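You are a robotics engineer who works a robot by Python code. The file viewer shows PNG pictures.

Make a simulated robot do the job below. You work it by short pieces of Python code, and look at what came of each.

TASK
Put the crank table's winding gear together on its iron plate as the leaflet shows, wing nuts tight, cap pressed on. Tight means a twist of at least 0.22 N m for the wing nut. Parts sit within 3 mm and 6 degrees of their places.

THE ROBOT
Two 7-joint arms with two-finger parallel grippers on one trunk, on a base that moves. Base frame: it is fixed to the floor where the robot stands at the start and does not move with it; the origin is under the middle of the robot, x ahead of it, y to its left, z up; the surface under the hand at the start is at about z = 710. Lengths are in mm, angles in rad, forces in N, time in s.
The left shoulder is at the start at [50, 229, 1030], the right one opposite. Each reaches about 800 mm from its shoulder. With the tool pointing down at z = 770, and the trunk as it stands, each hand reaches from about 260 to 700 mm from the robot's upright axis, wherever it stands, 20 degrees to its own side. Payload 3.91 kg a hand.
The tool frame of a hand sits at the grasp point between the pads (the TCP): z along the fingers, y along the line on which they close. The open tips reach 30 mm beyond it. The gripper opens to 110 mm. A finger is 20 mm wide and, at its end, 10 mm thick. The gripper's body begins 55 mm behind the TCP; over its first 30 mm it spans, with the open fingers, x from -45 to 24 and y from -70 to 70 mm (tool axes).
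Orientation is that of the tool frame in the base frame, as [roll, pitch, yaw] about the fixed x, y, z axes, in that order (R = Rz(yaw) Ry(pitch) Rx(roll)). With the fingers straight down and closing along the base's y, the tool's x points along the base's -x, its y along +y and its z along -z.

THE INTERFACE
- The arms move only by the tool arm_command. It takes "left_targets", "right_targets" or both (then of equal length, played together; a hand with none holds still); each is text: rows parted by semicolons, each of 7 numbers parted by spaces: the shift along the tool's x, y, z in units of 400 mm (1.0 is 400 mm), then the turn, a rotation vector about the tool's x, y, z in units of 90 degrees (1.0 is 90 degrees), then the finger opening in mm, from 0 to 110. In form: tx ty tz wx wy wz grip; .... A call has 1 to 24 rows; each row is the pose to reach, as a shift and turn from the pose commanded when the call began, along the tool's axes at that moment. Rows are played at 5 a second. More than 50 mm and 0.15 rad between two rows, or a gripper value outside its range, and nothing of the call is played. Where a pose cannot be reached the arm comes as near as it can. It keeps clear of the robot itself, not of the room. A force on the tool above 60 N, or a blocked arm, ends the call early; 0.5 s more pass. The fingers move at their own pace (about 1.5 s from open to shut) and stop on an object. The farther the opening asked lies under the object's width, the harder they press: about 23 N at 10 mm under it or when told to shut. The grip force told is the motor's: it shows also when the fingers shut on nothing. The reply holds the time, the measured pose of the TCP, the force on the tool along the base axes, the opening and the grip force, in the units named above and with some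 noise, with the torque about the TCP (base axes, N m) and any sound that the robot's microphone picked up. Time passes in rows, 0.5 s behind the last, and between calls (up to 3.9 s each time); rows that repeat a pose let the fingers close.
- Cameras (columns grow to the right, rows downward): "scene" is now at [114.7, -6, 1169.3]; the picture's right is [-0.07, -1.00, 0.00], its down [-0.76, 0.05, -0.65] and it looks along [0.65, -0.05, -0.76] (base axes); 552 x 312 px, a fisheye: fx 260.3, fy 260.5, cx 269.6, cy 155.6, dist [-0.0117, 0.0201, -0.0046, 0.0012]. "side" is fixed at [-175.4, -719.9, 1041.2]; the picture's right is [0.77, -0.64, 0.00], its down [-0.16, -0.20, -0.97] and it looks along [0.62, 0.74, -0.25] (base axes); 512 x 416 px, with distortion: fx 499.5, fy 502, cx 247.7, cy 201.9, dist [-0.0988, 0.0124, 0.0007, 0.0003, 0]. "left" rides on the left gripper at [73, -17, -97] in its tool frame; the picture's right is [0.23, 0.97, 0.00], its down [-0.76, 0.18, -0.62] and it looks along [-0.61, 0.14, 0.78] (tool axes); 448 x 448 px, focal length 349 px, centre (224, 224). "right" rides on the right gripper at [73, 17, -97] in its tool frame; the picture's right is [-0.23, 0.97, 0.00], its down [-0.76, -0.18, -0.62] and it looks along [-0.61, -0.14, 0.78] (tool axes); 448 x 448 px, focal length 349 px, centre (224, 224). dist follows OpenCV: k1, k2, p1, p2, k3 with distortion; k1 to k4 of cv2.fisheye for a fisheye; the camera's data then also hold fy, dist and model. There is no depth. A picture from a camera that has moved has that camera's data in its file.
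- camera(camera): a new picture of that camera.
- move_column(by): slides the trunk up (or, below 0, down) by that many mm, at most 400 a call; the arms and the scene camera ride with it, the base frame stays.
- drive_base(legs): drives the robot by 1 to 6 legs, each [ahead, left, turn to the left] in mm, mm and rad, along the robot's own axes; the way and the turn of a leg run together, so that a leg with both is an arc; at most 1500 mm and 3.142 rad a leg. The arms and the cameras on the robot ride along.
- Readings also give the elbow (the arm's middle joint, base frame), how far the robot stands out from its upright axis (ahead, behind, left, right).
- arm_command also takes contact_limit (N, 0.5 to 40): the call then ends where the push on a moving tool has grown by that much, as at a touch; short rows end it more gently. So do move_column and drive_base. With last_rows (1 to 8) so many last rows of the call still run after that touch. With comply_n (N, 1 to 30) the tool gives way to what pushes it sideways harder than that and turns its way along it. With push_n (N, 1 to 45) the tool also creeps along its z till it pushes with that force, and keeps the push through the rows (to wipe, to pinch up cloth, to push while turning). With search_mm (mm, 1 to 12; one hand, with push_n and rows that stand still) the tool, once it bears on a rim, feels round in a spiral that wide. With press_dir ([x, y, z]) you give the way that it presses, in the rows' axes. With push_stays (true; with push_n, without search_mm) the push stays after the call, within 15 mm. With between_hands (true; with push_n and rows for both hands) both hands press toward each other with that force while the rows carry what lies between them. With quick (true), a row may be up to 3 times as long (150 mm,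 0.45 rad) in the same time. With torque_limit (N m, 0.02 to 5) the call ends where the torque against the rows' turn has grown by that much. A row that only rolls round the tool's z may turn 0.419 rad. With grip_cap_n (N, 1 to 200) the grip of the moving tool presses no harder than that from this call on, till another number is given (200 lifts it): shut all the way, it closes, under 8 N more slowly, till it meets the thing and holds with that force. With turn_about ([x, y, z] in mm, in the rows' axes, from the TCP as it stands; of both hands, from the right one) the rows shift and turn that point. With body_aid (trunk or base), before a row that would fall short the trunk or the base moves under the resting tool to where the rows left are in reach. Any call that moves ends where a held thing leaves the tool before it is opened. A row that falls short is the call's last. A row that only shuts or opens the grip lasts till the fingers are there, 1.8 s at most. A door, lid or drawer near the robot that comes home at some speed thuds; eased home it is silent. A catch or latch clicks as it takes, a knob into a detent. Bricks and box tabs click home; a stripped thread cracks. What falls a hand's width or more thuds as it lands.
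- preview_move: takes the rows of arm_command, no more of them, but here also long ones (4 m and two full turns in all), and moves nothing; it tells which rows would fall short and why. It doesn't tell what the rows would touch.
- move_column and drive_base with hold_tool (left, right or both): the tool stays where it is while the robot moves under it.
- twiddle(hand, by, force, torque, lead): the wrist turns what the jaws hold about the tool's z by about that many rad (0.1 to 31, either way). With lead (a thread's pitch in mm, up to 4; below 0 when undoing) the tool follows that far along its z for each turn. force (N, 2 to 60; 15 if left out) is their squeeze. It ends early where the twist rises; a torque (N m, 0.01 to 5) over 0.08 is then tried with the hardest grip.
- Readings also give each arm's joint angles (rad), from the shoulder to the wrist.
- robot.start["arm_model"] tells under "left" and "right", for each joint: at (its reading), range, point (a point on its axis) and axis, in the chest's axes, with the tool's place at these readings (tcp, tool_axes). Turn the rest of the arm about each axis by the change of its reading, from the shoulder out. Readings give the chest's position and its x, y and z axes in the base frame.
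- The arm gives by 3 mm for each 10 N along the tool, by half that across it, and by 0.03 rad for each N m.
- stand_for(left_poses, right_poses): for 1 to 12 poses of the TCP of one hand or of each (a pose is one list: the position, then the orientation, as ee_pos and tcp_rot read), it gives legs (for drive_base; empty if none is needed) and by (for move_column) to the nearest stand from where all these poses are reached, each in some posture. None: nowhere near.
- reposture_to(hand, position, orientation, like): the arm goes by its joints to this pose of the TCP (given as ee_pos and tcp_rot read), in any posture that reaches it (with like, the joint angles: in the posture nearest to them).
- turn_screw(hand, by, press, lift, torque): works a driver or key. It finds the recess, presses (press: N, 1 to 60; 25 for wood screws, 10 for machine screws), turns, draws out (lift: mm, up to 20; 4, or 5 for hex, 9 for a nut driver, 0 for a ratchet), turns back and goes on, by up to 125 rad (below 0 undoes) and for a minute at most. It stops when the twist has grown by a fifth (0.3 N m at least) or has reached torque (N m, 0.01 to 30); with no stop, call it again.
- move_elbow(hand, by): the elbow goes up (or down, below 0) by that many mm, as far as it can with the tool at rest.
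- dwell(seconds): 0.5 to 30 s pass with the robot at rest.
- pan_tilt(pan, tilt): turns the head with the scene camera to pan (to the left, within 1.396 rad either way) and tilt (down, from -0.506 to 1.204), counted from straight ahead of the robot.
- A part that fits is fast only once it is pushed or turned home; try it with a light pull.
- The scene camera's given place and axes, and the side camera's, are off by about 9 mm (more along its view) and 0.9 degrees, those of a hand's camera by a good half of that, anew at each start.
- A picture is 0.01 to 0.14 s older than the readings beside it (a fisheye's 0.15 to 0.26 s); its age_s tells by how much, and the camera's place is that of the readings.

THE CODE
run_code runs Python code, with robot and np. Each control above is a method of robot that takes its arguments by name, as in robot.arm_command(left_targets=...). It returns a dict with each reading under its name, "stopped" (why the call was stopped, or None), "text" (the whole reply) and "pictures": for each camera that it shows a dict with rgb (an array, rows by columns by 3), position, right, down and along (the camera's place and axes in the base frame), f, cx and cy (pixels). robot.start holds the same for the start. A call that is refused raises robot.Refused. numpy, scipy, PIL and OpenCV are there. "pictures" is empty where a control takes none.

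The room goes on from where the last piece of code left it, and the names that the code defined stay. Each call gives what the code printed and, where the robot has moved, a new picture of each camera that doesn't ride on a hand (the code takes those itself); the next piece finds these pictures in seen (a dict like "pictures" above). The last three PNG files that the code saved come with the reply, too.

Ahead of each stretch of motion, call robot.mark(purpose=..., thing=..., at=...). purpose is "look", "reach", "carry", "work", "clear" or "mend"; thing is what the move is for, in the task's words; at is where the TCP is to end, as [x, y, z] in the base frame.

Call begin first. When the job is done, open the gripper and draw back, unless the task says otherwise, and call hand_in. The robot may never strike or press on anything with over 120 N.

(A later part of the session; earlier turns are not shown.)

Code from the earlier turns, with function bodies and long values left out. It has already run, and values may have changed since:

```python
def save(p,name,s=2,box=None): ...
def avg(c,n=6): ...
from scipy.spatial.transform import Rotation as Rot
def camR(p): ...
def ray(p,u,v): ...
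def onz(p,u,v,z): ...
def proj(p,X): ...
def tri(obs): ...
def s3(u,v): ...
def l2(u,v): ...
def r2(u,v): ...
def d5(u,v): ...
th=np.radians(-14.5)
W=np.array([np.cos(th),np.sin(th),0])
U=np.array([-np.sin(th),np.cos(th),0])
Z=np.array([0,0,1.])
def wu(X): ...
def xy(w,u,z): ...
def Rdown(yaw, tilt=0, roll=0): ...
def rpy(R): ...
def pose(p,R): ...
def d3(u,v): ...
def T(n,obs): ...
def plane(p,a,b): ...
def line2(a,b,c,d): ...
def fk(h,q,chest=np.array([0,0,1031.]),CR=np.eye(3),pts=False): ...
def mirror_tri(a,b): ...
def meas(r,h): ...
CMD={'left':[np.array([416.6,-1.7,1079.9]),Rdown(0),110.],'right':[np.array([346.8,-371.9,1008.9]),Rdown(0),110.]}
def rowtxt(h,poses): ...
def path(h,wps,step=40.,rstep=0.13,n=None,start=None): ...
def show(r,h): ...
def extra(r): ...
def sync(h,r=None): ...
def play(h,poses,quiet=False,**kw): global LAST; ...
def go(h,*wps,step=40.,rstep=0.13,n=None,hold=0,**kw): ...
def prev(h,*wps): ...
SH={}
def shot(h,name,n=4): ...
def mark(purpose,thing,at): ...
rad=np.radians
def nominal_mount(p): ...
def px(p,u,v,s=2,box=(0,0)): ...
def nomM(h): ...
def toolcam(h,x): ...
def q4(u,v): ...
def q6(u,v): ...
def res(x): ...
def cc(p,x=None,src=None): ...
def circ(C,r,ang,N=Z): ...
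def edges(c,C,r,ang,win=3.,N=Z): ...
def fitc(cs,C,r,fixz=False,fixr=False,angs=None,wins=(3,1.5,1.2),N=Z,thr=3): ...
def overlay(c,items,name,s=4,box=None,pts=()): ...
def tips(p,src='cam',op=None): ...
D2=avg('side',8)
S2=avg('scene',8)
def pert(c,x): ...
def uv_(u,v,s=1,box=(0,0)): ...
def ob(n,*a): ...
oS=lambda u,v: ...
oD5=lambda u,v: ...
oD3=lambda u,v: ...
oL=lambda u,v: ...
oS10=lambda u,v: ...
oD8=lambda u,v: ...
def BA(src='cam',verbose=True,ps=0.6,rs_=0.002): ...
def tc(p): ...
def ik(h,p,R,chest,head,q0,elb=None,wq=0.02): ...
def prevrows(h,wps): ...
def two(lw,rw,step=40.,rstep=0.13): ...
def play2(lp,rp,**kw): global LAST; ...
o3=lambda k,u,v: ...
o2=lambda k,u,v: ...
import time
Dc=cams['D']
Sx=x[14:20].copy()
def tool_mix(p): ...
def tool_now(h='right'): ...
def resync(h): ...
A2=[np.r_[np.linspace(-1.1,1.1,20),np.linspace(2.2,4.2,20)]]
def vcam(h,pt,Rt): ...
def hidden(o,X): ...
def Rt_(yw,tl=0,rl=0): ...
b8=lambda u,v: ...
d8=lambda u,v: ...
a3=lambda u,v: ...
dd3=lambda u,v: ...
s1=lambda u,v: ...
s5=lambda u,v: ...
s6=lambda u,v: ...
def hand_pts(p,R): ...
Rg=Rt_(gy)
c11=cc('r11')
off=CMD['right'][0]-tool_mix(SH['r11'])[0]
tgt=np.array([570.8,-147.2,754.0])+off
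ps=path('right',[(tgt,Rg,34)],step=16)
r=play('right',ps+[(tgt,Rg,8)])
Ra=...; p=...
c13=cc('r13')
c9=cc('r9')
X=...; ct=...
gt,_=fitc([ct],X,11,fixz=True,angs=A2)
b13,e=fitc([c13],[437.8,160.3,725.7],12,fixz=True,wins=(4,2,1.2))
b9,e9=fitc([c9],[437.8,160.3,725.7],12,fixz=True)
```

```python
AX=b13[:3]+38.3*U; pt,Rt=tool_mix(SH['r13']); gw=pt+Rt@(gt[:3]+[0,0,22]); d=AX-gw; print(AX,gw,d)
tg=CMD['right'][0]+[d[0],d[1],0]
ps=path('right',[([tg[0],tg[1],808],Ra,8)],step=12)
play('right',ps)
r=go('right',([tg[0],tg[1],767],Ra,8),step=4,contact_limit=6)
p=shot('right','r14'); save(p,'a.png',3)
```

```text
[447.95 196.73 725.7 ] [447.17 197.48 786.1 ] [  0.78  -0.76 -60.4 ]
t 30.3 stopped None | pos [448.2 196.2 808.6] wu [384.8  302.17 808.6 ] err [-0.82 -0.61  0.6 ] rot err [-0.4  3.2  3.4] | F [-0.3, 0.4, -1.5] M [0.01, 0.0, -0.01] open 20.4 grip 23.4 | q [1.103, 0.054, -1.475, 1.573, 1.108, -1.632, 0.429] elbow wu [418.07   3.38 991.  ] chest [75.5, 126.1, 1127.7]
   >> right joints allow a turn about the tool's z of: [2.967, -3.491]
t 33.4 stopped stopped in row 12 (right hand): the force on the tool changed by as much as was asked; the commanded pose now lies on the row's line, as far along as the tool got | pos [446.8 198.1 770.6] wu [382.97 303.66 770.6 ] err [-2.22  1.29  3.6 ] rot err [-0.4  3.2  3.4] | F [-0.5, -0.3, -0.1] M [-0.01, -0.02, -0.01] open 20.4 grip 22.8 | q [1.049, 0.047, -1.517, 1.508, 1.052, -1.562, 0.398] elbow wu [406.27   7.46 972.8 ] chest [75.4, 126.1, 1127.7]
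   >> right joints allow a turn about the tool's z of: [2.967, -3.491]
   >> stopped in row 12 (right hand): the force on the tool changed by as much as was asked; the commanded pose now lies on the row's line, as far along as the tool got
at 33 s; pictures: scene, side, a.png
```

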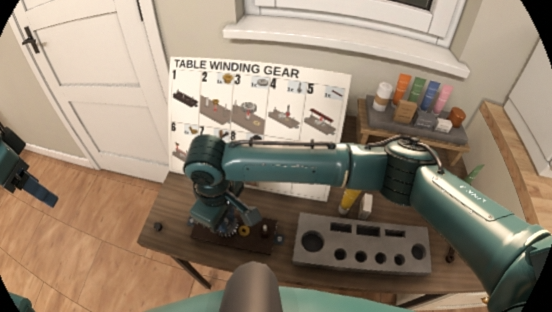

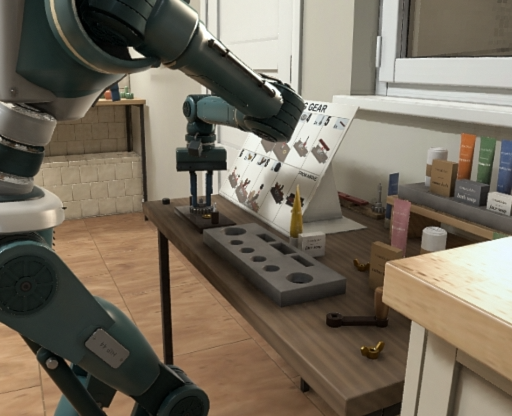

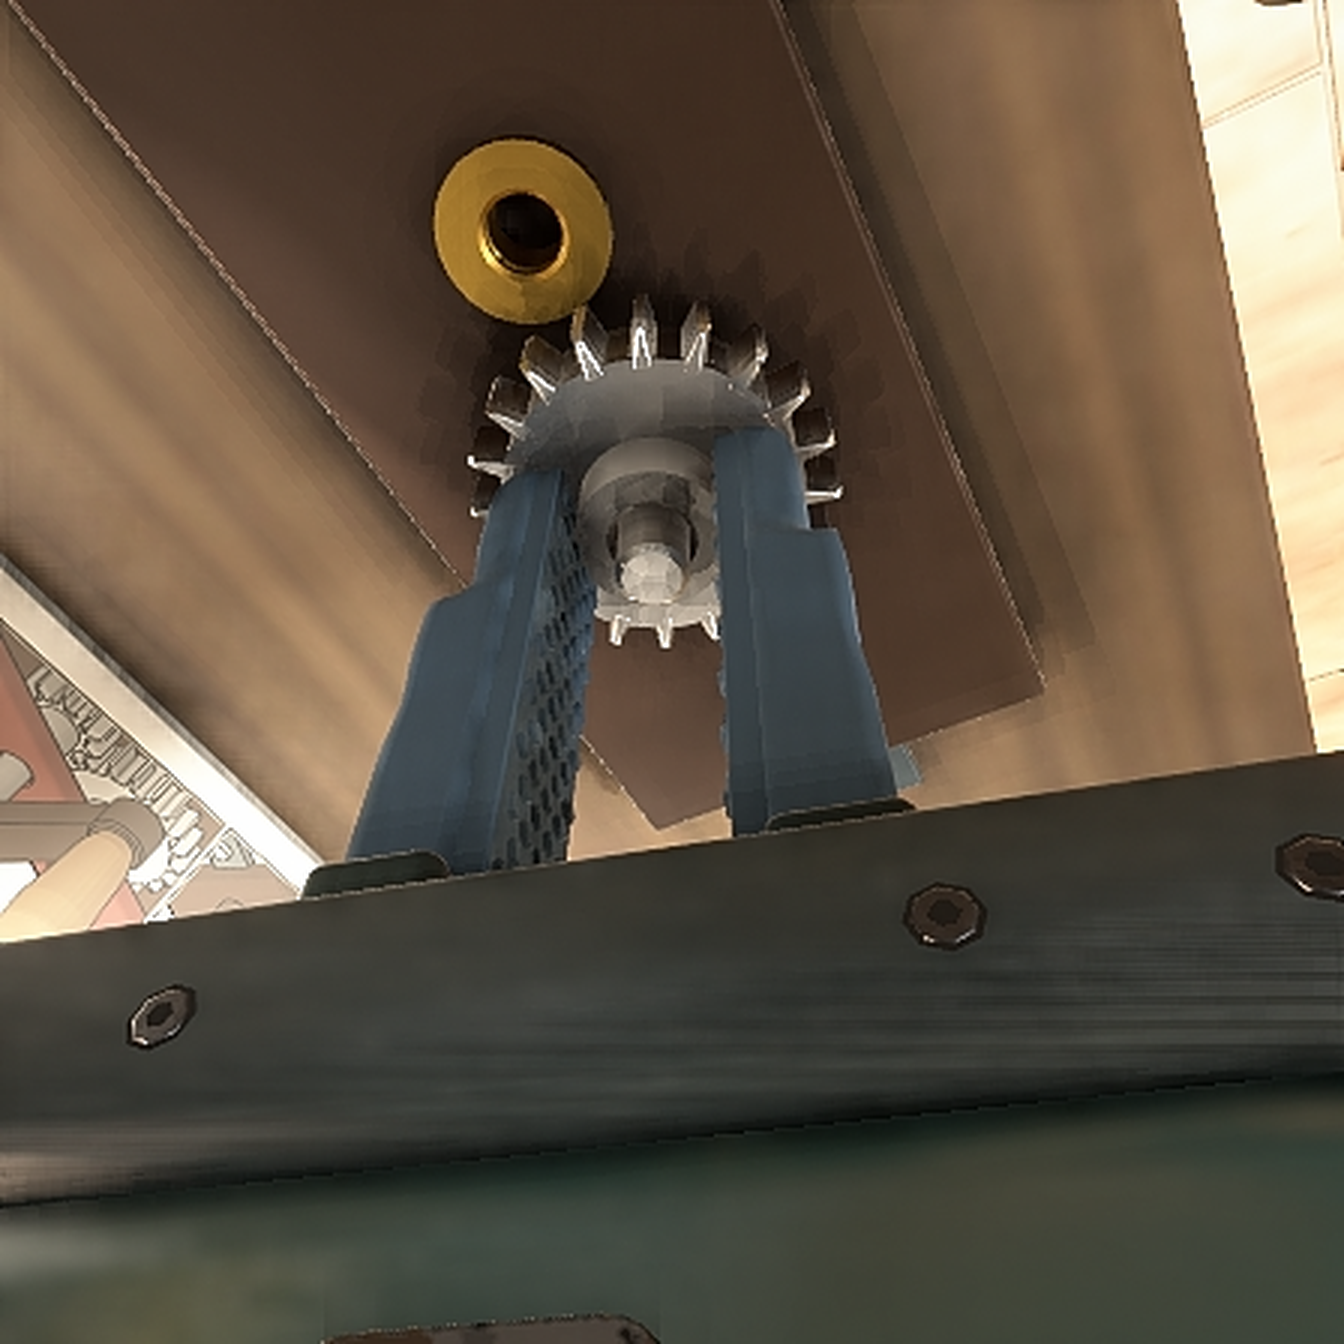

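```python
D14=pert(avg('side'),np.zeros(6)); D14.update({k:Dc[k] for k in ('position','right','down','along')}); S14=pert(avg('scene'),Sx)
D2c=dict(Dc); D2c['rgb']=D2['rgb']; S2c=pert(S2,Sx)
def armdraw(c,k,name,s,box,rads=(45,)):
    p=SH[k]; a,R,pp=fk(p['hand'],p['q'],np.array(p['chest']),np.eye(3),True); it=[]
    for X,r_ in [(pp[5],45),(pp[3],70),(pp[4],45),((pp[4]+pp[5])/2,45),(pp[6],45)]:
        it.append(circ(X,r_,np.linspace(0,6.3,60),X-c['position']))
    B=np.array([a+R@np.array([x_,y_,z_]) for x_ in (-22,22) for y_ in (-65,65) for z_ in np.linspace(-55,-105,12)]); it.append(B)
    it.append(circ(a+R@np.array([80,18,-110]),32,np.linspace(0,6.3,60),a-c['position']))
    overlay(c,it,name,s,box)
armdraw(D14,'r14','a.png',6,(160,50,330,230)); armdraw(S14,'r14','b.png',5,(160,110,480,260)); armdraw(D2c,'r2','c.png',4,(230,0,460,330))
```

```text
at 33 s; pictures: a.png, b.png, c.png
```

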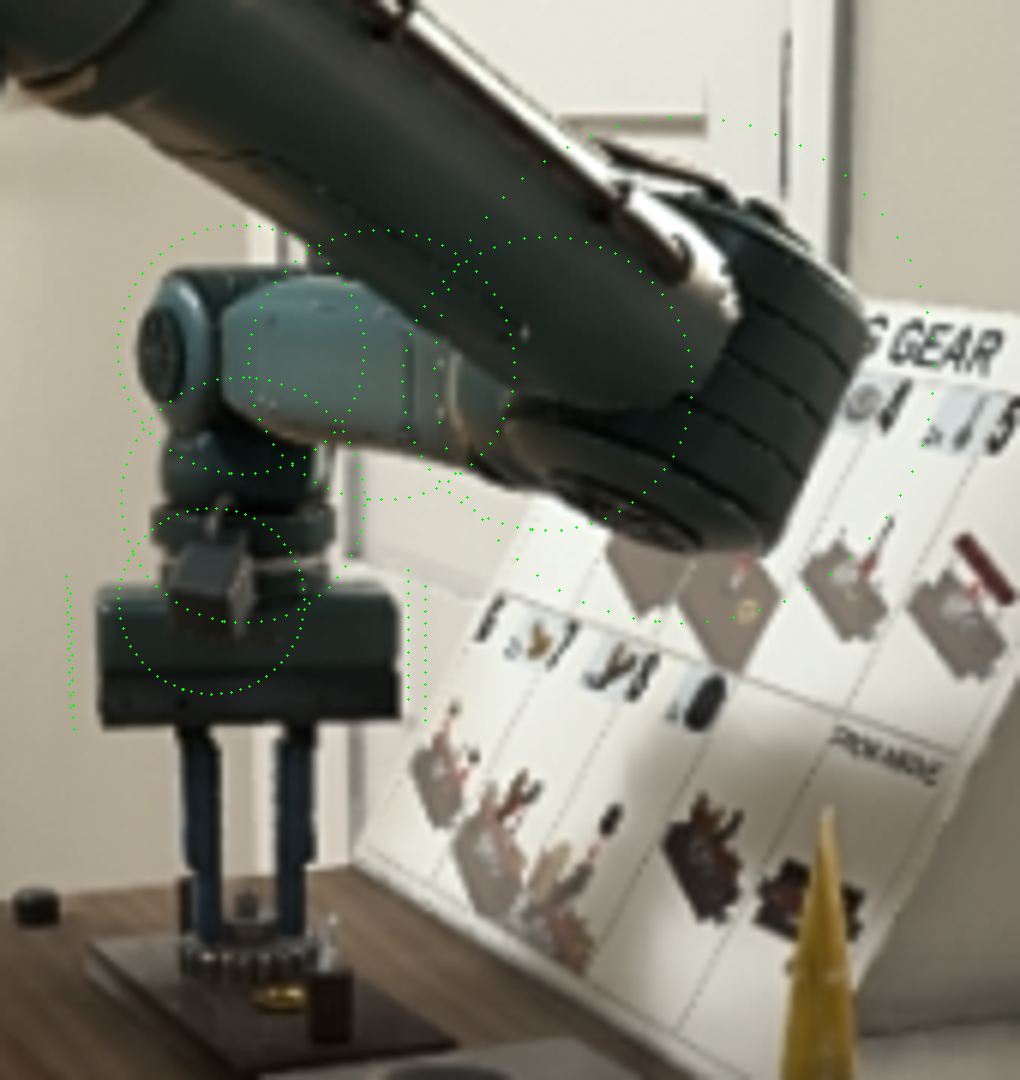

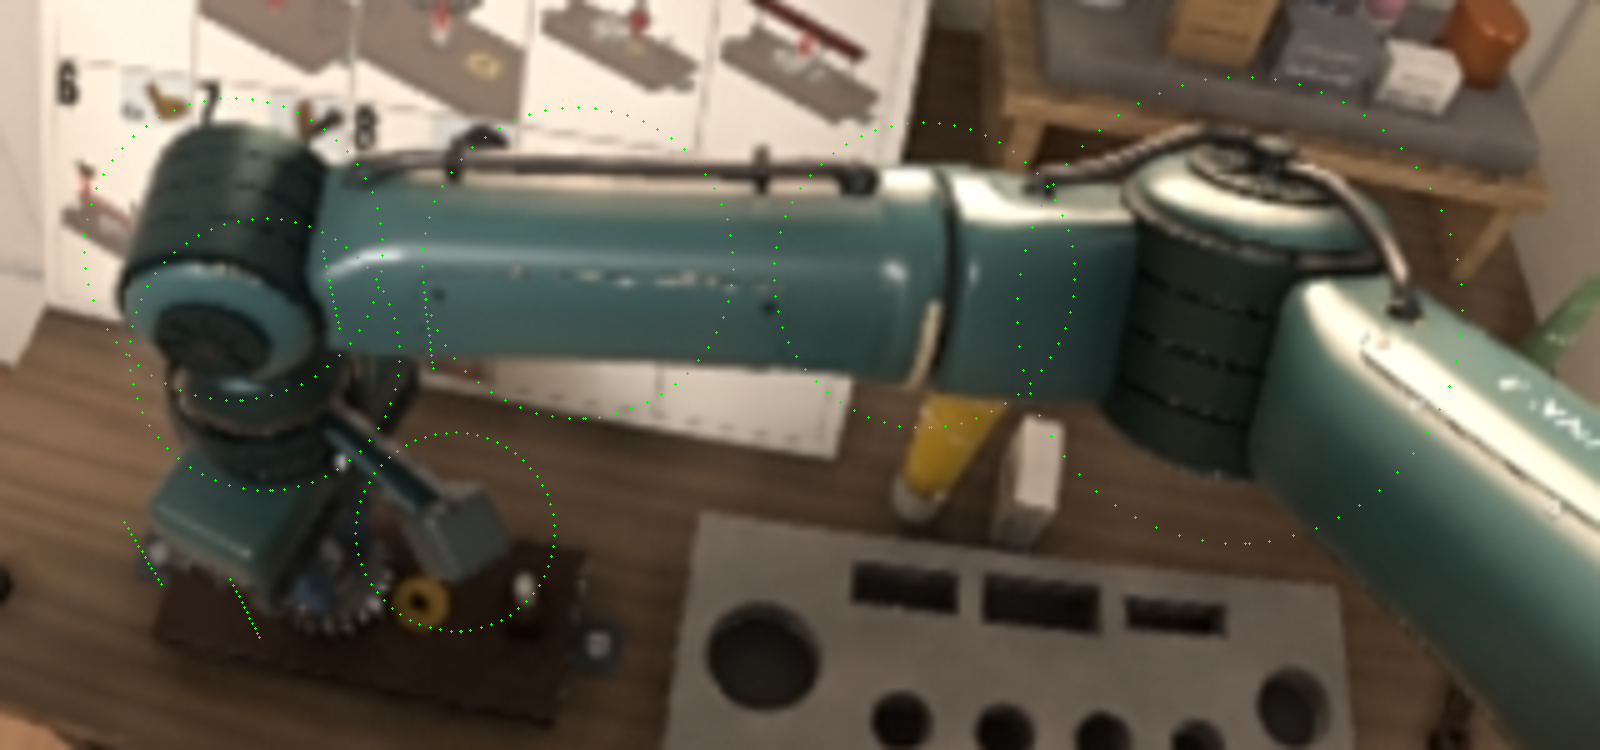

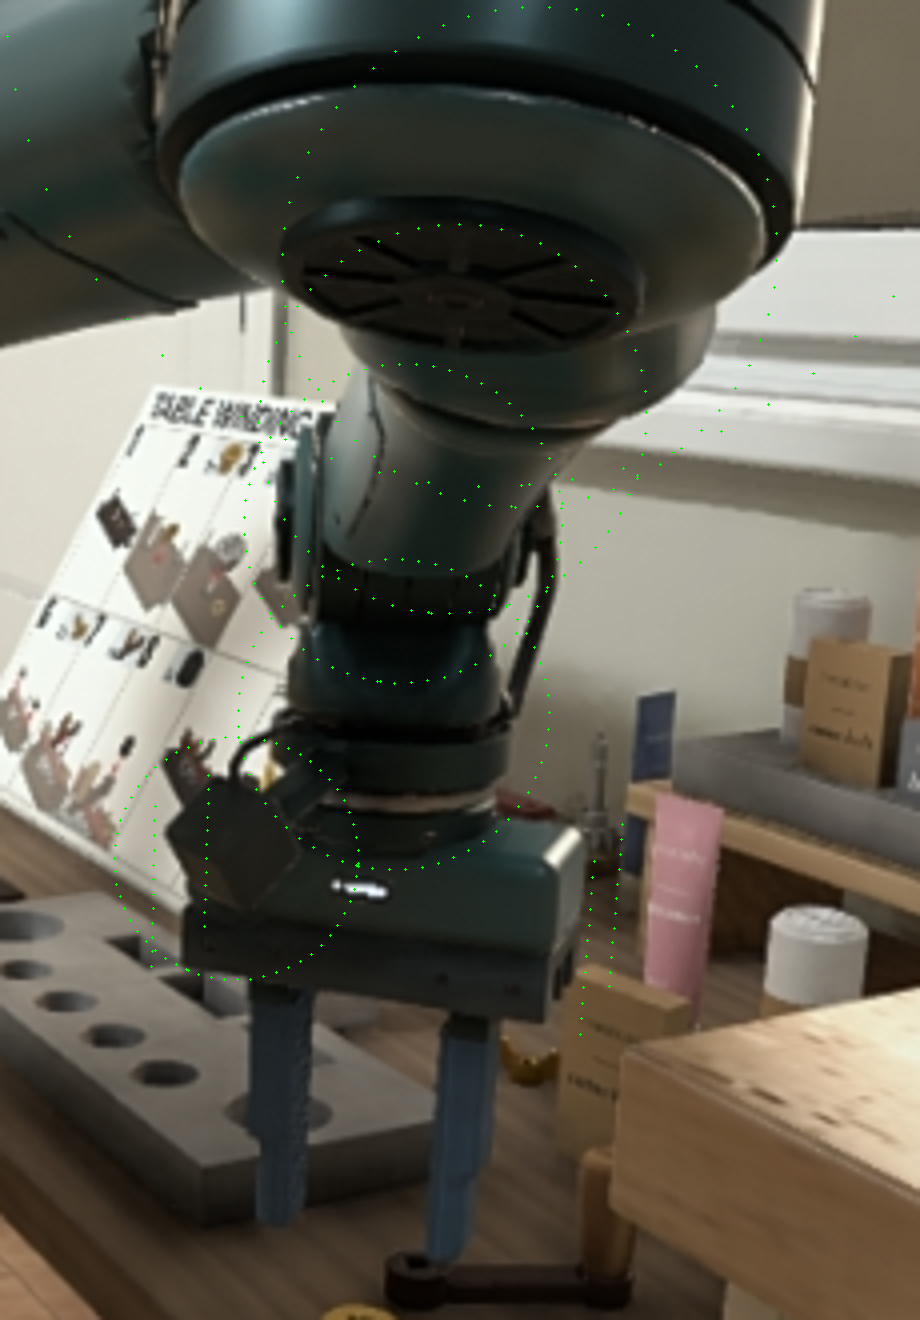

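```python
Mwu=np.array([W,U,Z])
def sd_box(P,lo,hi):
    lo,hi=np.array(lo,float),np.array(hi,float); q=np.abs(P-(lo+hi)/2)-(hi-lo)/2
    return np.linalg.norm(np.maximum(q,0),axis=-1)+np.minimum(q.max(-1),0)
la=np.array([497,712.]);lb=np.array([662,973.]);ll=np.linalg.norm(lb-la);le=(lb-la)/ll;ln=np.array([le[1],-le[0]])
def sd_leaf(P):
    q=P[...,[0,2]]-la; return sd_box(np.stack([q@le,P[...,1],q@ln],-1),[0,84,-2],[ll,510,5])
def sd_rib(P):
    q=P[...,[0,2]]; n=np.array([170,70.]);n/=np.linalg.norm(n)
    d2=np.maximum((q-[682,712])@n,-(q-la)@ln); du=np.maximum(np.abs(P[...,1]-296)-140,0)
    return np.where(d2>0,np.hypot(d2,du),du+np.where(du>0,0,d2))
def sd_cyl(P,w,u,r,top):
    a=np.hypot(P[...,0]-w,P[...,1]-u)-r; b=P[...,2]-top
    return np.hypot(np.maximum(a,0),np.maximum(b,0))+np.minimum(np.maximum(a,b),0)
OBST={'leaf':sd_leaf,'rib':sd_rib,'sill':lambda P:sd_box(P,[820,-306,945],[950,428,978]),'wall':lambda P:860-P[...,0],
 'blue':lambda P:sd_box(P,[722,52,700],[756,82,832]),'shelf':lambda P:sd_box(P,[676,-360,700],[832,18,799]),'shelf2':lambda P:sd_box(P,[690,-350,700],[820,2,832]),
 'roll':lambda P:sd_cyl(P,756,-33,24,900),'tubes':lambda P:sd_box(P,[700,-300,700],[795,-65,938]),'yellow':lambda P:sd_cyl(P,486,42,20,834),'pink':lambda P:sd_cyl(P,591,-119,21,833),
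 'white':lambda P:sd_cyl(P,598,-190,24,800),'green':lambda P:sd_cyl(P,592,-345,21,835),'buds':lambda P:sd_cyl(P,492,-185,30,792),'counter':lambda P:sd_box(P,[275,-1500,0],[860,-392,895])}
HB=np.array([(x_,y_,z_,8) for x_ in (-37,16) for y_ in (-52,-26,0,26,52) for z_ in (-63,-98)]+[(80,18,-108,24),(50,12,-122,14),(0,0,-125,36),(0,0,-155,38)],float)
def spheres(h,q,chest,head,op=40):
    CR=Rot.from_euler('z',head).as_matrix(); a,R,pp=fk(h,q,np.array(chest,float),CR,True)
    Fg=np.array([(x_,s_*(op/2+6),z_,7) for s_ in (-1,1) for x_ in (-4,4) for z_ in (24,0,-25,-45)],float)
    B=np.vstack([HB*[1,1 if h=='right' else -1,1,1],Fg]); S_=[np.c_[a+B[:,:3]@R.T,B[:,3]],[np.r_[pp[5],44]]]
    S_.append([np.r_[pp[5]+(pp[4]-pp[5])*t,37] for t in np.linspace(.12,1,10)]); S_.append([np.r_[(pp[3]+pp[4])/2,46],np.r_[pp[3],66]])
    S_.append([np.r_[pp[2]+(pp[3]-pp[2])*t,52] for t in np.linspace(0,.8,5)])
    S_=np.vstack(S_); S_[:,:3]=S_[:,:3]@Mwu.T; return S_
def clear(h,q,chest,head,op=40):
    S_=spheres(h,q,chest,head,op); d={k:(f(S_[:,:3])-S_[:,3]) for k,f in OBST.items()}
    o=sorted([(round(float(v.min())),k,int(v.argmin())) for k,v in d.items()]); return o[:3]
def swivel_pt(h,p,R,chest,head,ang):
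    CR=Rot.from_euler('z',head).as_matrix(); sh=np.array(chest)+CR@np.array([50,229 if h=='left' else -229,0]); wr=p-190*R[:,2]
    d=wr-sh; L_=np.linalg.norm(d); d/=L_; side=np.cross(d,Z)*(1 if h=='right' else -1); side/=np.linalg.norm(side); up=Z-d*d[2]; up/=np.linalg.norm(up)
    return sh+d*L_*.507+np.sqrt(max(305.6**2-(L_/2)**2,1))*(np.cos(ang)*side+np.sin(ang)*up),L_
def swivel_of(h,q,chest,head):
    CR=Rot.from_euler('z',head).as_matrix(); a,R,pp=fk(h,q,np.array(chest,float),CR,True); d=pp[5]-pp[1]; d/=np.linalg.norm(d)
    side=np.cross(d,Z)*(1 if h=='right' else -1); side/=np.linalg.norm(side); up=Z-d*d[2]; up/=np.linalg.norm(up); e=pp[3]-pp[1]; return np.degrees(np.arctan2(e@up,e@side))
for k in ('r0','r1','r2','r3','r4','r5','r6','r8','r10','r11','r12','r13','r14'): print(k,round(swivel_of('right',SH[k]['q'],SH[k]['chest'],0)),end='; ')
print()
def geo_clear(p,R,chest,head,ang,op=40):
    e,L_=swivel_pt('right',p,R,chest,head,rad(ang)); wr=p-190*R[:,2]
    Fg=np.array([(x_,s_*(op/2+6),z_,7) for s_ in (-1,1) for x_ in (-4,4) for z_ in (24,0,-25,-45)],float); B=np.vstack([HB,Fg])
    S_=np.vstack([np.c_[p+B[:,:3]@R.T,B[:,3]],[np.r_[wr,44]],[np.r_[wr+(e-wr)*t,37] for t in np.linspace(.08,.8,12)],[np.r_[e,66]]]); S_[:,:3]=S_[:,:3]@Mwu.T
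    o=sorted([(round(float((f(S_[:,:3])-S_[:,3]).min())),k) for k,f in OBST.items()]); return o[0],round(L_)
def barpose(ug,tau,flip):
    R=Rt_(90,tau) if not flip else Rt_(-90,-tau)
    return xy(766,ug,727)-30*R[:,2],R
out=[]
for ph in (30,45,60,75):
  for u0 in (-120,-40,40,120):
    for cz in (1130,1200,1275):
      for tau in (0,15,30,40):
        for flip in (0,1):
          ch=xy(125,u0,cz); p,R=barpose(272,tau,flip)
          res_=[geo_clear(p,R,ch,th+rad(ph),a) for a in (-15,0,30,60)]
          if res_[0][1]<598: out.append((min(res_[0][0][0],res_[1][0][0],res_[2][0][0]),ph,u0,cz,tau,flip,res_))
out.sort(key=lambda o:-o[0])
for o in out[:14]: print(o)
print()
for tau in (0,15):
  o2_=sorted([o for o in out if o[4]==tau],key=lambda o:-o[6][2][0][0])
  for o in o2_[:6]: print(o)
```

```text
r0 16; r1 14; r2 17; r3 18; r4 17; r5 -22; r6 -22; r8 -22; r10 -18; r11 -13; r12 -12; r13 -22; r14 -22; 
(26, 75, 40, 1130, 40, 1, [((29, 'sill'), 480), ((28, 'tubes'), 480), ((26, 'leaf'), 480), ((29, 'leaf'), 480)])
(25, 75, -40, 1200, 40, 1, [((25, 'leaf'), 540), ((25, 'leaf'), 540), ((25, 'leaf'), 540), ((26, 'leaf'), 540)])
(21, 75, -120, 1200, 40, 1, [((25, 'leaf'), 572), ((25, 'leaf'), 572), ((21, 'leaf'), 572), ((15, 'leaf'), 572)])
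(20, 60, 40, 1130, 40, 1, [((20, 'tubes'), 506), ((21, 'tubes'), 506), ((27, 'leaf'), 506), ((24, 'leaf'), 506)])
(19, 60, 40, 1200, 40, 1, [((19, 'leaf'), 542), ((19, 'leaf'), 542), ((20, 'leaf'), 542), ((22, 'leaf'), 542)])
(19, 60, 120, 1130, 40, 1, [((23, 'leaf'), 486), ((23, 'leaf'), 486), ((19, 'leaf'), 486), ((25, 'leaf'), 486)])
(18, 45, 40, 1130, 40, 1, [((29, 'leaf'), 547), ((28, 'leaf'), 547), ((18, 'leaf'), 547), ((9, 'leaf'), 547)])
(17, 60, -120, 1130, 40, 1, [((17, 'tubes'), 577), ((22, 'tubes'), 577), ((24, 'leaf'), 577), ((11, 'leaf'), 577)])
(17, 60, -40, 1130, 30, 0, [((17, 'sill'), 542), ((17, 'leaf'), 542), ((17, 'sill'), 542), ((17, 'sill'), 542)])
(17, 60, -40, 1130, 30, 1, [((17, 'sill'), 542), ((17, 'leaf'), 542), ((17, 'sill'), 542), ((17, 'sill'), 542)])
(17, 60, -40, 1200, 40, 1, [((21, 'leaf'), 571), ((20, 'leaf'), 571), ((17, 'leaf'), 571), ((13, 'leaf'), 571)])
(17, 75, -120, 1130, 30, 0, [((17, 'sill'), 545), ((17, 'sill'), 545), ((17, 'sill'), 545), ((17, 'sill'), 545)])
(17, 75, -120, 1130, 30, 1, [((17, 'sill'), 545), ((17, 'sill'), 545), ((17, 'sill'), 545), ((17, 'sill'), 545)])
(17, 75, -40, 1130, 30, 0, [((17, 'sill'), 506), ((17, 'sill'), 506), ((17, 'sill'), 506), ((17, 'sill'), 506)])

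(10, 75, 40, 1275, 0, 0, [((10, 'leaf'), 576), ((10, 'sill'), 576), ((10, 'sill'), 576), ((10, 'sill'), 576)])
(10, 75, 40, 1275, 0, 1, [((10, 'leaf'), 576), ((10, 'sill'), 576), ((10, 'sill'), 576), ((10, 'sill'), 576)])
(8, 60, 120, 1275, 0, 0, [((8, 'leaf'), 576), ((10, 'sill'), 576), ((10, 'sill'), 576), ((10, 'sill'), 576)])
(8, 60, 120, 1275, 0, 1, [((8, 'leaf'), 576), ((10, 'sill'), 576), ((10, 'sill'), 576), ((10, 'sill'), 576)])
(6, 75, 120, 1275, 0, 0, [((6, 'leaf'), 547), ((10, 'sill'), 547), ((10, 'sill'), 547), ((10, 'sill'), 547)])
(6, 75, 120, 1275, 0, 1, [((6, 'leaf'), 547), ((10, 'sill'), 547), ((10, 'sill'), 547), ((10, 'sill'), 547)])
(6, 75, -40, 1275, 15, 0, [((6, 'leaf'), 591), ((10, 'sill'), 591), ((10, 'sill'), 591), ((10, 'sill'), 591)])
(6, 75, -40, 1275, 15, 1, [((6, 'leaf'), 591), ((10, 'sill'), 591), ((10, 'sill'), 591), ((10, 'sill'), 591)])
(4, 60, 40, 1275, 15, 0, [((4, 'leaf'), 590), ((10, 'sill'), 590), ((10, 'sill'), 590), ((10, 'sill'), 590)])
(4, 60, 40, 1275, 15, 1, [((4, 'leaf'), 590), ((10, 'sill'), 590), ((10, 'sill'), 590), ((10, 'sill'), 590)])
(4, 75, 40, 1275, 15, 0, [((4, 'leaf'), 559), ((10, 'sill'), 559), ((10, 'sill'), 559), ((10, 'sill'), 559)])
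(4, 75, 40, 1275, 15, 1, [((4, 'leaf'), 559), ((10, 'sill'), 559), ((10, 'sill'), 559), ((10, 'sill'), 559)])
at 33 s; pictures: none, as the robot has not moved
```

```python
save(D14,'a.png',4,(0,100,260,416))
base=np.array([75.4,126.1,0])
def ony(c,u,v,y):
    d=ray(c,u,v);o=c['position'];return o+d*(y+base[1]-o[1])/d[1]-base
for y in (-110,-130,-150,-170): print(y,'hip',ony(Dc,22,283,y),'knee',ony(Dc,188,402,y),'thigh front',ony(Dc,70,262,y),ony(Dc,140,340,y),'disc',ony(Dc,64,212,y))
# knees seen from the hand camera
for k,a in (('r6',(1290,60)),('r5',(1290,100)),('r2',(1270,80))): 
    for z in (450,500,550): print(k,z,onz(cc(k),*uv_(*a,3),z)-(base if k!='r2' else 0))
```

```text
-110 hip [ -81.72 -110.    735.02] knee [ 204.7  -110.    396.53] thigh front [  -5.29 -110.    750.28] [ 107.68 -110.    573.04] disc [  -7.44 -110.    832.04]
-130 hip [ -86.55 -130.    743.26] knee [ 192.09 -130.    413.97] thigh front [ -12.2 -130.   758.1] [  97.7  -130.    585.68] disc [ -14.28 -130.    837.64]
-150 hip [ -91.37 -150.    751.5 ] knee [ 179.47 -150.    431.42] thigh front [ -19.1  -150.    765.93] [  87.73 -150.    598.33] disc [ -21.13 -150.    843.25]
-170 hip [ -96.2  -170.    759.74] knee [ 166.86 -170.    448.86] thigh front [ -26.   -170.    773.76] [  77.76 -170.    610.97] disc [ -27.97 -170.    848.85]
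r6 450 [180.77 182.5  450.  ]
r6 500 [194.21 159.87 500.  ]
r6 550 [207.66 137.25 550.  ]
r5 450 [173.39 189.48 450.  ]
r5 500 [184.2  164.19 500.  ]
r5 550 [195.01 138.91 550.  ]
r2 450 [ 199.01 -129.    450.  ]
r2 500 [ 196.44 -154.93  500.  ]
r2 550 [ 193.86 -180.85  550.  ]
at 33 s; pictures: a.png
```

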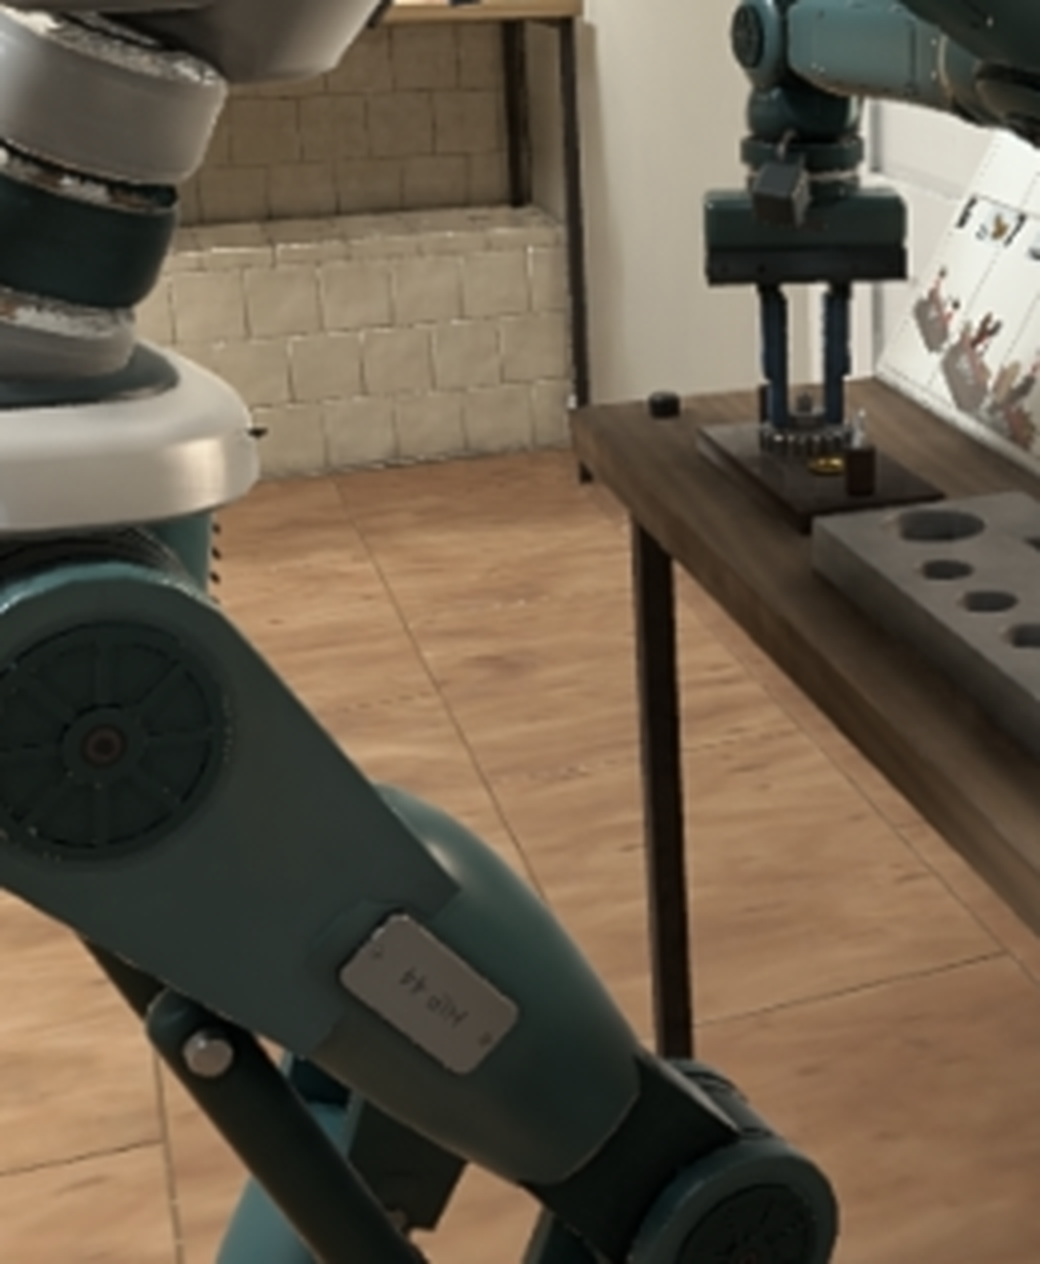

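```python
def geo_clear(h,p,R,chest,head,ang,op=40,full=False):
    e,L_=swivel_pt(h,p,R,chest,head,rad(ang)); wr=p-190*R[:,2]
    CR=Rot.from_euler('z',head).as_matrix(); sh=np.array(chest)+CR@np.array([50,229 if h=='left' else -229,0])
    Fg=np.array([(x_,s_*(op/2+6),z_,7) for s_ in (-1,1) for x_ in (-4,4) for z_ in (24,0,-25,-45)],float); B=np.vstack([HB*[1,1 if h=='right' else -1,1,1],Fg])
    S_=np.vstack([np.c_[p+B[:,:3]@R.T,B[:,3]],[np.r_[wr,44]],[np.r_[wr+(e-wr)*t,36] for t in np.linspace(.08,.8,12)],[np.r_[e,66]],[np.r_[sh,95]]]); S_[:,:3]=S_[:,:3]@Mwu.T
    o=sorted([(round(float((f(S_[:,:3])-S_[:,3]).min())),k) for k,f in OBST.items()]); return (o[:3] if full else o[0]),round(L_)
def barpose(ug,tau,flip,lean=0):
    R=Rt_(90,tau) if not flip else Rt_(-90,-tau)
    R=Rot.from_rotvec(-U*rad(lean)).as_matrix()@R
    return xy(766,ug,727)-30*R[:,2],R
print(wu(barpose(272,0,0,4)[0]-190*barpose(272,0,0,4)[1][:,2]))
out=[]
for ph,w0 in ((30,115),(45,95),(60,85),(75,85)):
  for u0 in (-40,40,120,200,270):
    for cz in (1130,1200,1275):
      for tau in (0,20,35,45):
        for flip in (0,1):
          ch=xy(w0,u0,cz); p,R=barpose(272,tau,flip,3)
          res_=[geo_clear('right',p,R,ch,th+rad(ph),a) for a in (-20,10,40,70)]
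          if res_[0][1]<598: out.append((ph,u0,cz,tau,flip,res_[0][1],[r_[0] for r_ in res_]))
print('natural elbow')
for o in sorted(out,key=lambda o:-o[6][0][0])[:8]: print(o)
for tau in (0,20):
  print('elbow up',tau)
  for o in sorted([o for o in out if o[3]==tau and o[4]==0],key=lambda o:-o[6][2][0])[:5]: print(o)
outB=[]
for h,phs in (('right',(0,-30,30)),('left',(-60,-90,-120))):
 for ph in phs:
  for w0 in (330,420,500):
   for u0 in (780,880):
    for cz in (1130,1275):
      for tau in (0,-20,-35,-50):
        for flip in (1,):
          ch=xy(w0,u0,cz); p,R=barpose(278,tau,flip,3)
          res_=[geo_clear(h,p,R,ch,th+rad(ph),a) for a in (-20,10,40)]
          if res_[0][1]<590: outB.append((h,ph,w0,u0,cz,tau,res_[0][1],[r_[0] for r_ in res_]))
for tau in (0,-20,-35,-50):
  print('B',tau)
  for o in sorted([o for o in outB if o[5]==tau],key=lambda o:-o[7][0][0])[:4]: print(o)
```

```text
[750.65 272.   946.46]
natural elbow
(45, 40, 1130, 45, 1, 565, [(17, 'blue'), (17, 'blue'), (9, 'leaf'), (-9, 'leaf')])
(45, 120, 1130, 45, 1, 541, [(17, 'blue'), (17, 'blue'), (4, 'leaf'), (-7, 'leaf')])
(60, -40, 1130, 45, 1, 561, [(17, 'blue'), (17, 'blue'), (16, 'leaf'), (-3, 'leaf')])
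(60, 40, 1130, 45, 1, 534, [(17, 'blue'), (17, 'blue'), (13, 'leaf'), (0, 'leaf')])
(60, 120, 1130, 45, 1, 518, [(17, 'blue'), (17, 'blue'), (5, 'leaf'), (2, 'leaf')])
(75, -40, 1130, 45, 1, 531, [(17, 'blue'), (17, 'blue'), (17, 'blue'), (4, 'leaf')])
(75, -40, 1200, 45, 1, 567, [(17, 'blue'), (16, 'leaf'), (7, 'leaf'), (-1, 'leaf')])
(75, 40, 1130, 45, 1, 511, [(17, 'blue'), (17, 'blue'), (11, 'leaf'), (6, 'leaf')])
elbow up 0
(60, 200, 1130, 0, 0, 503, [(-34, 'leaf'), (-1, 'leaf'), (22, 'leaf'), (22, 'sill')])
(60, 200, 1200, 0, 0, 533, [(-26, 'leaf'), (6, 'leaf'), (22, 'sill'), (22, 'sill')])
(60, 200, 1275, 0, 0, 572, [(-9, 'leaf'), (10, 'leaf'), (22, 'leaf'), (22, 'sill')])
(60, 270, 1200, 0, 0, 518, [(-31, 'leaf'), (2, 'leaf'), (22, 'sill'), (22, 'sill')])
(60, 270, 1275, 0, 0, 559, [(-13, 'leaf'), (9, 'leaf'), (22, 'sill'), (22, 'sill')])
elbow up 20
(75, 40, 1200, 20, 0, 538, [(-32, 'leaf'), (1, 'leaf'), (21, 'leaf'), (22, 'sill')])
(75, 120, 1200, 20, 0, 519, [(-33, 'leaf'), (-3, 'leaf'), (20, 'leaf'), (22, 'sill')])
(75, 40, 1130, 20, 0, 507, [(-23, 'leaf'), (-6, 'leaf'), (19, 'leaf'), (22, 'sill')])
(75, 120, 1275, 20, 0, 561, [(-20, 'leaf'), (2, 'leaf'), (19, 'leaf'), (22, 'sill')])
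(60, 120, 1200, 20, 0, 541, [(-35, 'leaf'), (-2, 'leaf'), (17, 'leaf'), (22, 'sill')])
B 0
('left', -120, 330, 780, 1130, 0, 464, [(22, 'sill'), (-3, 'wall'), (10, 'wall')])
('left', -120, 330, 780, 1275, 0, 538, [(22, 'sill'), (22, 'sill'), (22, 'sill')])
('left', -120, 330, 880, 1130, 0, 542, [(22, 'sill'), (22, 'sill'), (22, 'sill')])
('left', -120, 420, 880, 1275, 0, 575, [(22, 'sill'), (20, 'wall'), (22, 'sill')])
B -20
('left', -60, 330, 780, 1130, -20, 572, [(22, 'sill'), (22, 'sill'), (22, 'sill')])
('left', -90, 330, 780, 1275, -20, 545, [(22, 'sill'), (8, 'wall'), (16, 'wall')])
('left', -90, 330, 880, 1130, -20, 552, [(22, 'sill'), (13, 'wall'), (22, 'sill')])
('left', -120, 330, 780, 1130, -20, 418, [(22, 'sill'), (-10, 'wall'), (-8, 'wall')])
B -35
('left', -90, 330, 780, 1275, -35, 530, [(30, 'sill'), (-3, 'wall'), (0, 'wall')])
('left', -120, 330, 780, 1130, -35, 402, [(30, 'sill'), (-3, 'wall'), (-15, 'wall')])
('left', -120, 330, 780, 1275, -35, 497, [(30, 'sill'), (28, 'sill'), (9, 'wall')])
('left', -120, 330, 880, 1130, -35, 464, [(30, 'sill'), (-1, 'wall'), (5, 'wall')])
B -50
('left', -90, 330, 780, 1275, -50, 534, [(37, 'wall'), (3, 'wall'), (-1, 'wall')])
('left', -120, 330, 780, 1130, -50, 406, [(37, 'wall'), (13, 'wall'), (-16, 'wall')])
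('left', -120, 330, 780, 1275, -50, 511, [(37, 'wall'), (37, 'wall'), (18, 'wall')])
('left', -120, 330, 880, 1130, -50, 458, [(37, 'wall'), (1, 'wall'), (-3, 'wall')])
at 33 s; pictures: none, as the robot has not moved
```

```python
def Rw(yw,tl=0,lean=0): return Rot.from_rotvec(-U*rad(lean)).as_matrix()@Rt_(yw,tl)
def shaftpose(yw,tl,zc=760):
    R=Rw(yw,tl); return xy(767.7,144.6,zc)-20*R[:,2],R
for ph,w0,u0,cz in [(55,88,230,1270),(55,88,230,1220),(55,88,180,1240),(60,85,200,1240),(50,92,200,1240)]:
    ch=xy(w0,u0,cz); hd=th+rad(ph); print('stand',ph,w0,u0,cz)
    p,R=barpose(278,0,1,3); print('  bar',[geo_clear('right',p,R,ch,hd,a)[0] for a in (10,30,45,60,80)],geo_clear('right',p,R,ch,hd,0)[1])
    for yw,tl in [(30,12),(45,15),(60,12),(10,10)]:
        p,R=shaftpose(yw,tl); print('  shaft',yw,tl,[geo_clear('right',p,R,ch,hd,a,30)[0] for a in (-20,10,30,45,60)],geo_clear('right',p,R,ch,hd,0)[1])
    for nm,p,R,sw in [('bar',*barpose(278,0,1,3),55),('shaft',*shaftpose(35,12),45),('bush',xy(384,264,785),Rw(75,12),0),('bushhi',xy(384,264,860),Rw(75,12),0),('barpl',xy(384,289,783),Rw(90),0),('barplhi',xy(384,289,860),Rw(90),0)]:
        e,L_=swivel_pt('right',p,R,ch,hd,rad(sw)); q,err,pp=ik('right',p,R,ch,hd,np.array([1,1,-1,1.5,1,-1.2,0.5]),e,0.002); print('   ',nm,q,round(err,1),round(L_),wu(pp[3]))
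```

```text
stand 55 88 230 1270
  bar [(9, 'leaf'), (18, 'leaf'), (22, 'sill'), (22, 'sill'), (22, 'sill')] 571
  shaft 30 12 [(-15, 'leaf'), (2, 'leaf'), (3, 'blue'), (3, 'blue'), (3, 'blue')] 524
  shaft 45 15 [(-17, 'leaf'), (0, 'leaf'), (9, 'leaf'), (11, 'blue'), (11, 'blue')] 525
  shaft 60 12 [(-8, 'leaf'), (11, 'leaf'), (19, 'blue'), (19, 'blue'), (19, 'blue')] 537
  shaft 10 10 [(-14, 'leaf'), (1, 'blue'), (1, 'blue'), (1, 'blue'), (1, 'blue')] 524
    bar [ 1.19  0.87 -2.34  0.86  2.18 -0.61  2.33] 0.0 571 [ 600.02  165.35 1178.66]
    shaft [ 0.76  1.35 -1.72  1.2   1.76 -0.43  0.14] 0.0 525 [ 581.58   16.08 1204.31]
    bush [ 0.24  1.08 -1.44  2.18  0.19 -1.04  1.08] 0.0 319 [ 543.96   21.82 1111.41]
    bushhi [ 0.3   1.2  -1.4   2.43  0.29 -1.18  1.07] 0.0 250 [ 559.35   12.1  1146.93]
    barpl [ 0.67  0.95 -1.75  2.09  0.58 -1.14  0.81] 0.0 342 [ 569.6    99.   1113.71]
    barplhi [ 0.83  1.05 -1.76  2.33  0.69 -1.28  0.85] 0.0 278 [ 587.32   92.14 1151.25]
stand 55 88 230 1220
  bar [(6, 'leaf'), (19, 'leaf'), (22, 'sill'), (22, 'sill'), (22, 'sill')] 545
  shaft 30 12 [(-23, 'leaf'), (-1, 'leaf'), (3, 'blue'), (3, 'blue'), (3, 'blue')] 496
  shaft 45 15 [(-21, 'leaf'), (-3, 'leaf'), (7, 'leaf'), (11, 'blue'), (11, 'blue')] 498
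  shaft 60 12 [(-12, 'leaf'), (8, 'leaf'), (19, 'blue'), (19, 'blue'), (19, 'blue')] 511
  shaft 10 10 [(-22, 'leaf'), (1, 'blue'), (1, 'blue'), (1, 'blue'), (1, 'blue')] 497
    bar [ 1.44  0.95 -2.51  1.07  2.11 -0.61  2.44] 0.0 545 [ 611.92  150.92 1178.83]
    shaft [ 1.37  1.46 -2.29  1.37  1.72 -0.47  0.22] 0.0 498 [ 581.42    1.25 1197.21]
    bush [ 0.28  1.16 -1.41  2.35  0.25 -1.13  1.07] 0.0 273 [ 554.67   14.76 1085.15]
    bushhi [-0.07  1.16 -0.85  2.5   0.48 -1.32  0.84] 21.7 206 [ 534.53  -17.17 1082.62]
    barpl [ 0.77  1.02 -1.76  2.25  0.64 -1.23  0.84] 0.0 299 [ 581.74   94.05 1088.06]
    barplhi [ 0.96  1.1  -1.76  2.47  0.81 -1.36  0.87] 0.0 240 [ 596.11   90.04 1125.94]
stand 55 88 180 1240
  bar [(7, 'leaf'), (17, 'leaf'), (21, 'leaf'), (22, 'sill'), (22, 'sill')] 569
  shaft 30 12 [(-16, 'leaf'), (3, 'blue'), (3, 'blue'), (3, 'blue'), (3, 'blue')] 508
  shaft 45 15 [(-14, 'leaf'), (2, 'leaf'), (10, 'leaf'), (11, 'blue'), (11, 'blue')] 508
  shaft 60 12 [(-4, 'leaf'), (13, 'leaf'), (19, 'blue'), (19, 'blue'), (19, 'blue')] 520
  shaft 10 10 [(-17, 'leaf'), (1, 'blue'), (1, 'blue'), (1, 'blue'), (1, 'blue')] 510
    bar [ 1.32  0.79 -2.44  0.88  2.21 -0.66  2.41] 0.0 569 [ 601.44  144.91 1168.55]
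    shaft [ 1.26  1.32 -2.2   1.3   1.68 -0.46  0.35] 0.0 509 [ 595.81   -9.84 1200.16]
    bush [ 0.71  1.   -1.79  2.21  0.35 -1.11  1.22] 0.0 310 [ 575.82   42.4  1096.81]
    bushhi [ 0.88  1.08 -1.81  2.44  0.49 -1.25  1.22] 0.0 247 [ 591.26   37.65 1133.17]
    barpl [ 0.9   0.85 -1.84  2.08  0.74 -1.19  0.86] 0.0 343 [ 581.07  100.59 1099.53]
    barplhi [ 1.07  0.93 -1.83  2.3   0.89 -1.32  0.89] 0.0 287 [ 597.53   96.6  1137.91]
stand 60 85 200 1240
  bar [(9, 'leaf'), (20, 'leaf'), (22, 'sill'), (22, 'sill'), (22, 'sill')] 554
  shaft 30 12 [(-20, 'leaf'), (1, 'leaf'), (3, 'blue'), (3, 'blue'), (3, 'blue')] 503
  shaft 45 15 [(-18, 'leaf'), (0, 'leaf'), (9, 'leaf'), (11, 'blue'), (11, 'blue')] 505
  shaft 60 12 [(-9, 'leaf'), (11, 'leaf'), (19, 'blue'), (19, 'blue'), (19, 'blue')] 517
  shaft 10 10 [(-19, 'leaf'), (1, 'blue'), (1, 'blue'), (1, 'blue'), (1, 'blue')] 504
    bar [ 1.32  0.99 -2.42  1.    2.13 -0.61  2.43] 0.0 554 [ 612.12  152.59 1179.85]
    shaft [ 0.67  1.48 -1.6   1.33  1.68 -0.45  0.26] 0.0 505 [ 588.74    0.87 1201.62]
    bush [ 0.28  1.13 -1.42  2.27  0.24 -1.11  1.15] 0.0 294 [ 565.47   30.97 1095.84]
    bushhi [ 0.27  1.23 -1.28  2.5   0.37 -1.25  1.11] 2.8 227 [ 574.98   18.39 1125.21]
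    barpl [ 0.7   1.01 -1.7   2.17  0.64 -1.19  0.86] 0.0 320 [ 583.59  102.58 1098.53]
    barplhi [ 0.87  1.1  -1.7   2.4   0.78 -1.33  0.89] 0.0 260 [ 599.52   98.12 1136.36]
stand 50 92 200 1240
  bar [(6, 'leaf'), (16, 'leaf'), (20, 'leaf'), (22, 'leaf'), (22, 'sill')] 573
  shaft 30 12 [(-17, 'leaf'), (2, 'leaf'), (3, 'blue'), (3, 'blue'), (3, 'blue')] 511
  shaft 45 15 [(-15, 'leaf'), (2, 'leaf'), (10, 'leaf'), (11, 'blue'), (11, 'blue')] 512
  shaft 60 12 [(-5, 'leaf'), (12, 'leaf'), (19, 'blue'), (19, 'blue'), (19, 'blue')] 524
  shaft 10 10 [(-17, 'leaf'), (1, 'blue'), (1, 'blue'), (1, 'blue'), (1, 'blue')] 513
    bar [ 1.33  0.71 -2.46  0.85  2.23 -0.67  2.38] 0.0 573 [ 596.01  146.66 1165.76]
    shaft [ 1.33  1.23 -2.27  1.28  1.71 -0.46  0.32] 0.0 513 [ 591.22   -7.44 1198.76]
    bush [ 0.77  0.96 -1.87  2.21  0.35 -1.11  1.19] 0.0 310 [ 569.6    35.78 1096.83]
    bushhi [ 0.94  1.04 -1.87  2.44  0.49 -1.24  1.19] 0.0 248 [ 584.88   30.55 1133.21]
    barpl [ 0.94  0.8  -1.9   2.08  0.74 -1.19  0.83] 0.0 343 [ 576.55   95.98 1099.54]
    barplhi [ 1.1   0.87 -1.87  2.3   0.89 -1.32  0.87] 0.0 287 [ 592.92   91.61 1137.93]
at 33 s; pictures: none, as the robot has not moved
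```

```python
from scipy.optimize import minimize
def sph_geo(p,R,chest,head,ang,op,held=None):
    e,L_=swivel_pt('right',p,R,chest,head,rad(ang)); wr=p-190*R[:,2]
    Fg=np.array([(x_,s_*(op/2+6),z_,7) for s_ in (-1,1) for x_ in (-4,4) for z_ in (24,0,-25,-45)],float); B=np.vstack([HB,Fg]+([held] if held is not None else []))
    t=np.linspace(.08,.8,10)[:,None]
    return np.vstack([np.c_[p+B[:,:3]@R.T,B[:,3]],[np.r_[wr,44]],np.c_[wr+(e-wr)*t,np.full(10,36)],[np.r_[e,66]]]),L_
def pathclear(ps,chest,head,angs,op,held=None,detail=False):
    SS=np.array([sph_geo(p,R,chest,head,a,op,held)[0] for p,R,_ in ps for a in angs]); SS[...,:3]=SS[...,:3]@Mwu.T
    d=np.array([(f(SS[...,:3])-SS[...,3]).min(1) for f in OBST.values()]).reshape(len(OBST),len(ps),len(angs)).min(2)
    if detail: return [(round(float(d[:,i].min())),list(OBST)[d[:,i].argmin()]) for i in range(len(ps))]
    return d
chA=xy(88,215,1270); hdA=th+rad(55)
for zc in (760,766):
  for yw,tl in [(60,12),(70,12),(75,15),(65,8),(80,10)]:
    p,R=shaftpose(yw,tl,zc); print(zc,yw,tl,geo_clear('right',p,R,chA,hdA,40,30,True))
def heldshaft(p,R): return np.array([np.r_[R.T@(xy(767.7,144.6,z)-p),r_] for z,r_ in ((714,6),(726,16))])
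pS,RS=shaftpose(65,10,764); held=heldshaft(pS,RS)
def mk(v):
    v=np.reshape(v,(-1,5)); return [(xy(*a[:3]),Rw(a[3]/3,a[4]/3),30) for a in v]
st=(pS+[0,0,22],RS,30)
v0=np.array([[750,130,870,195,30],[720,60,940,195,30],[620,20,990,195,30]],float)
def cost(v):
    wp=mk(np.r_[v,v0[-1]]); ps=path('right',wp,n=16,start=st) 
    d=pathclear(ps,chA,hdA,(30,55),30,held); P_=np.array([st[0]]+[a[0] for a in ps])
    return (np.maximum(32-d,0)**2).sum()*0.05+np.linalg.norm(np.diff(P_,axis=0),axis=1).sum()*0.05+((np.reshape(v,(-1,5))[:,3:]-[195,30])**2).sum()*0.0005
t0=time.time(); s=minimize(cost,v0[:2].ravel(),method='Powell',options=dict(maxfev=700,xtol=1,ftol=1e-3)); print(time.time()-t0,s.fun,s.x.reshape(-1,5)/[1,1,1,3,3])
wpS=mk(np.r_[s.x,v0[-1]]); print(pathclear(path('right',wpS,n=16,start=st),chA,hdA,(30,55),30,held,True)); print(wu(pS))
```

```text
760 60 12 ([(19, 'blue'), (26, 'leaf'), (30, 'sill')], 537)
760 70 12 ([(13, 'blue'), (23, 'sill'), (29, 'leaf')], 543)
760 75 15 ([(8, 'blue'), (22, 'sill'), (27, 'shelf2')], 545)
760 65 8 ([(21, 'blue'), (21, 'sill'), (27, 'wall')], 543)
760 80 10 ([(15, 'sill'), (16, 'blue'), (29, 'wall')], 549)
766 60 12 ([(22, 'blue'), (29, 'leaf'), (30, 'sill')], 533)
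766 70 12 ([(19, 'blue'), (23, 'sill'), (29, 'wall')], 539)
766 75 15 ([(14, 'blue'), (22, 'sill'), (30, 'wall')], 542)
766 65 8 ([(21, 'sill'), (27, 'blue'), (27, 'wall')], 540)
766 80 10 ([(15, 'sill'), (22, 'blue'), (29, 'wall')], 545)
4.905021667480469 95.14723870336225 [[ 735.68  129.37  855.23   78.41   16.29]
 [ 755.87   84.75 1059.31  108.12   -7.27]]
[(21, 'sill'), (17, 'sill'), (13, 'leaf'), (14, 'leaf'), (29, 'leaf'), (45, 'sill'), (48, 'sill'), (45, 'wall'), (44, 'wall'), (51, 'wall'), (64, 'leaf'), (48, 'leaf'), (33, 'leaf'), (34, 'leaf'), (42, 'leaf'), (46, 'leaf')]
[766.23 141.45 783.7 ]
at 33 s; pictures: none, as the robot has not moved
```

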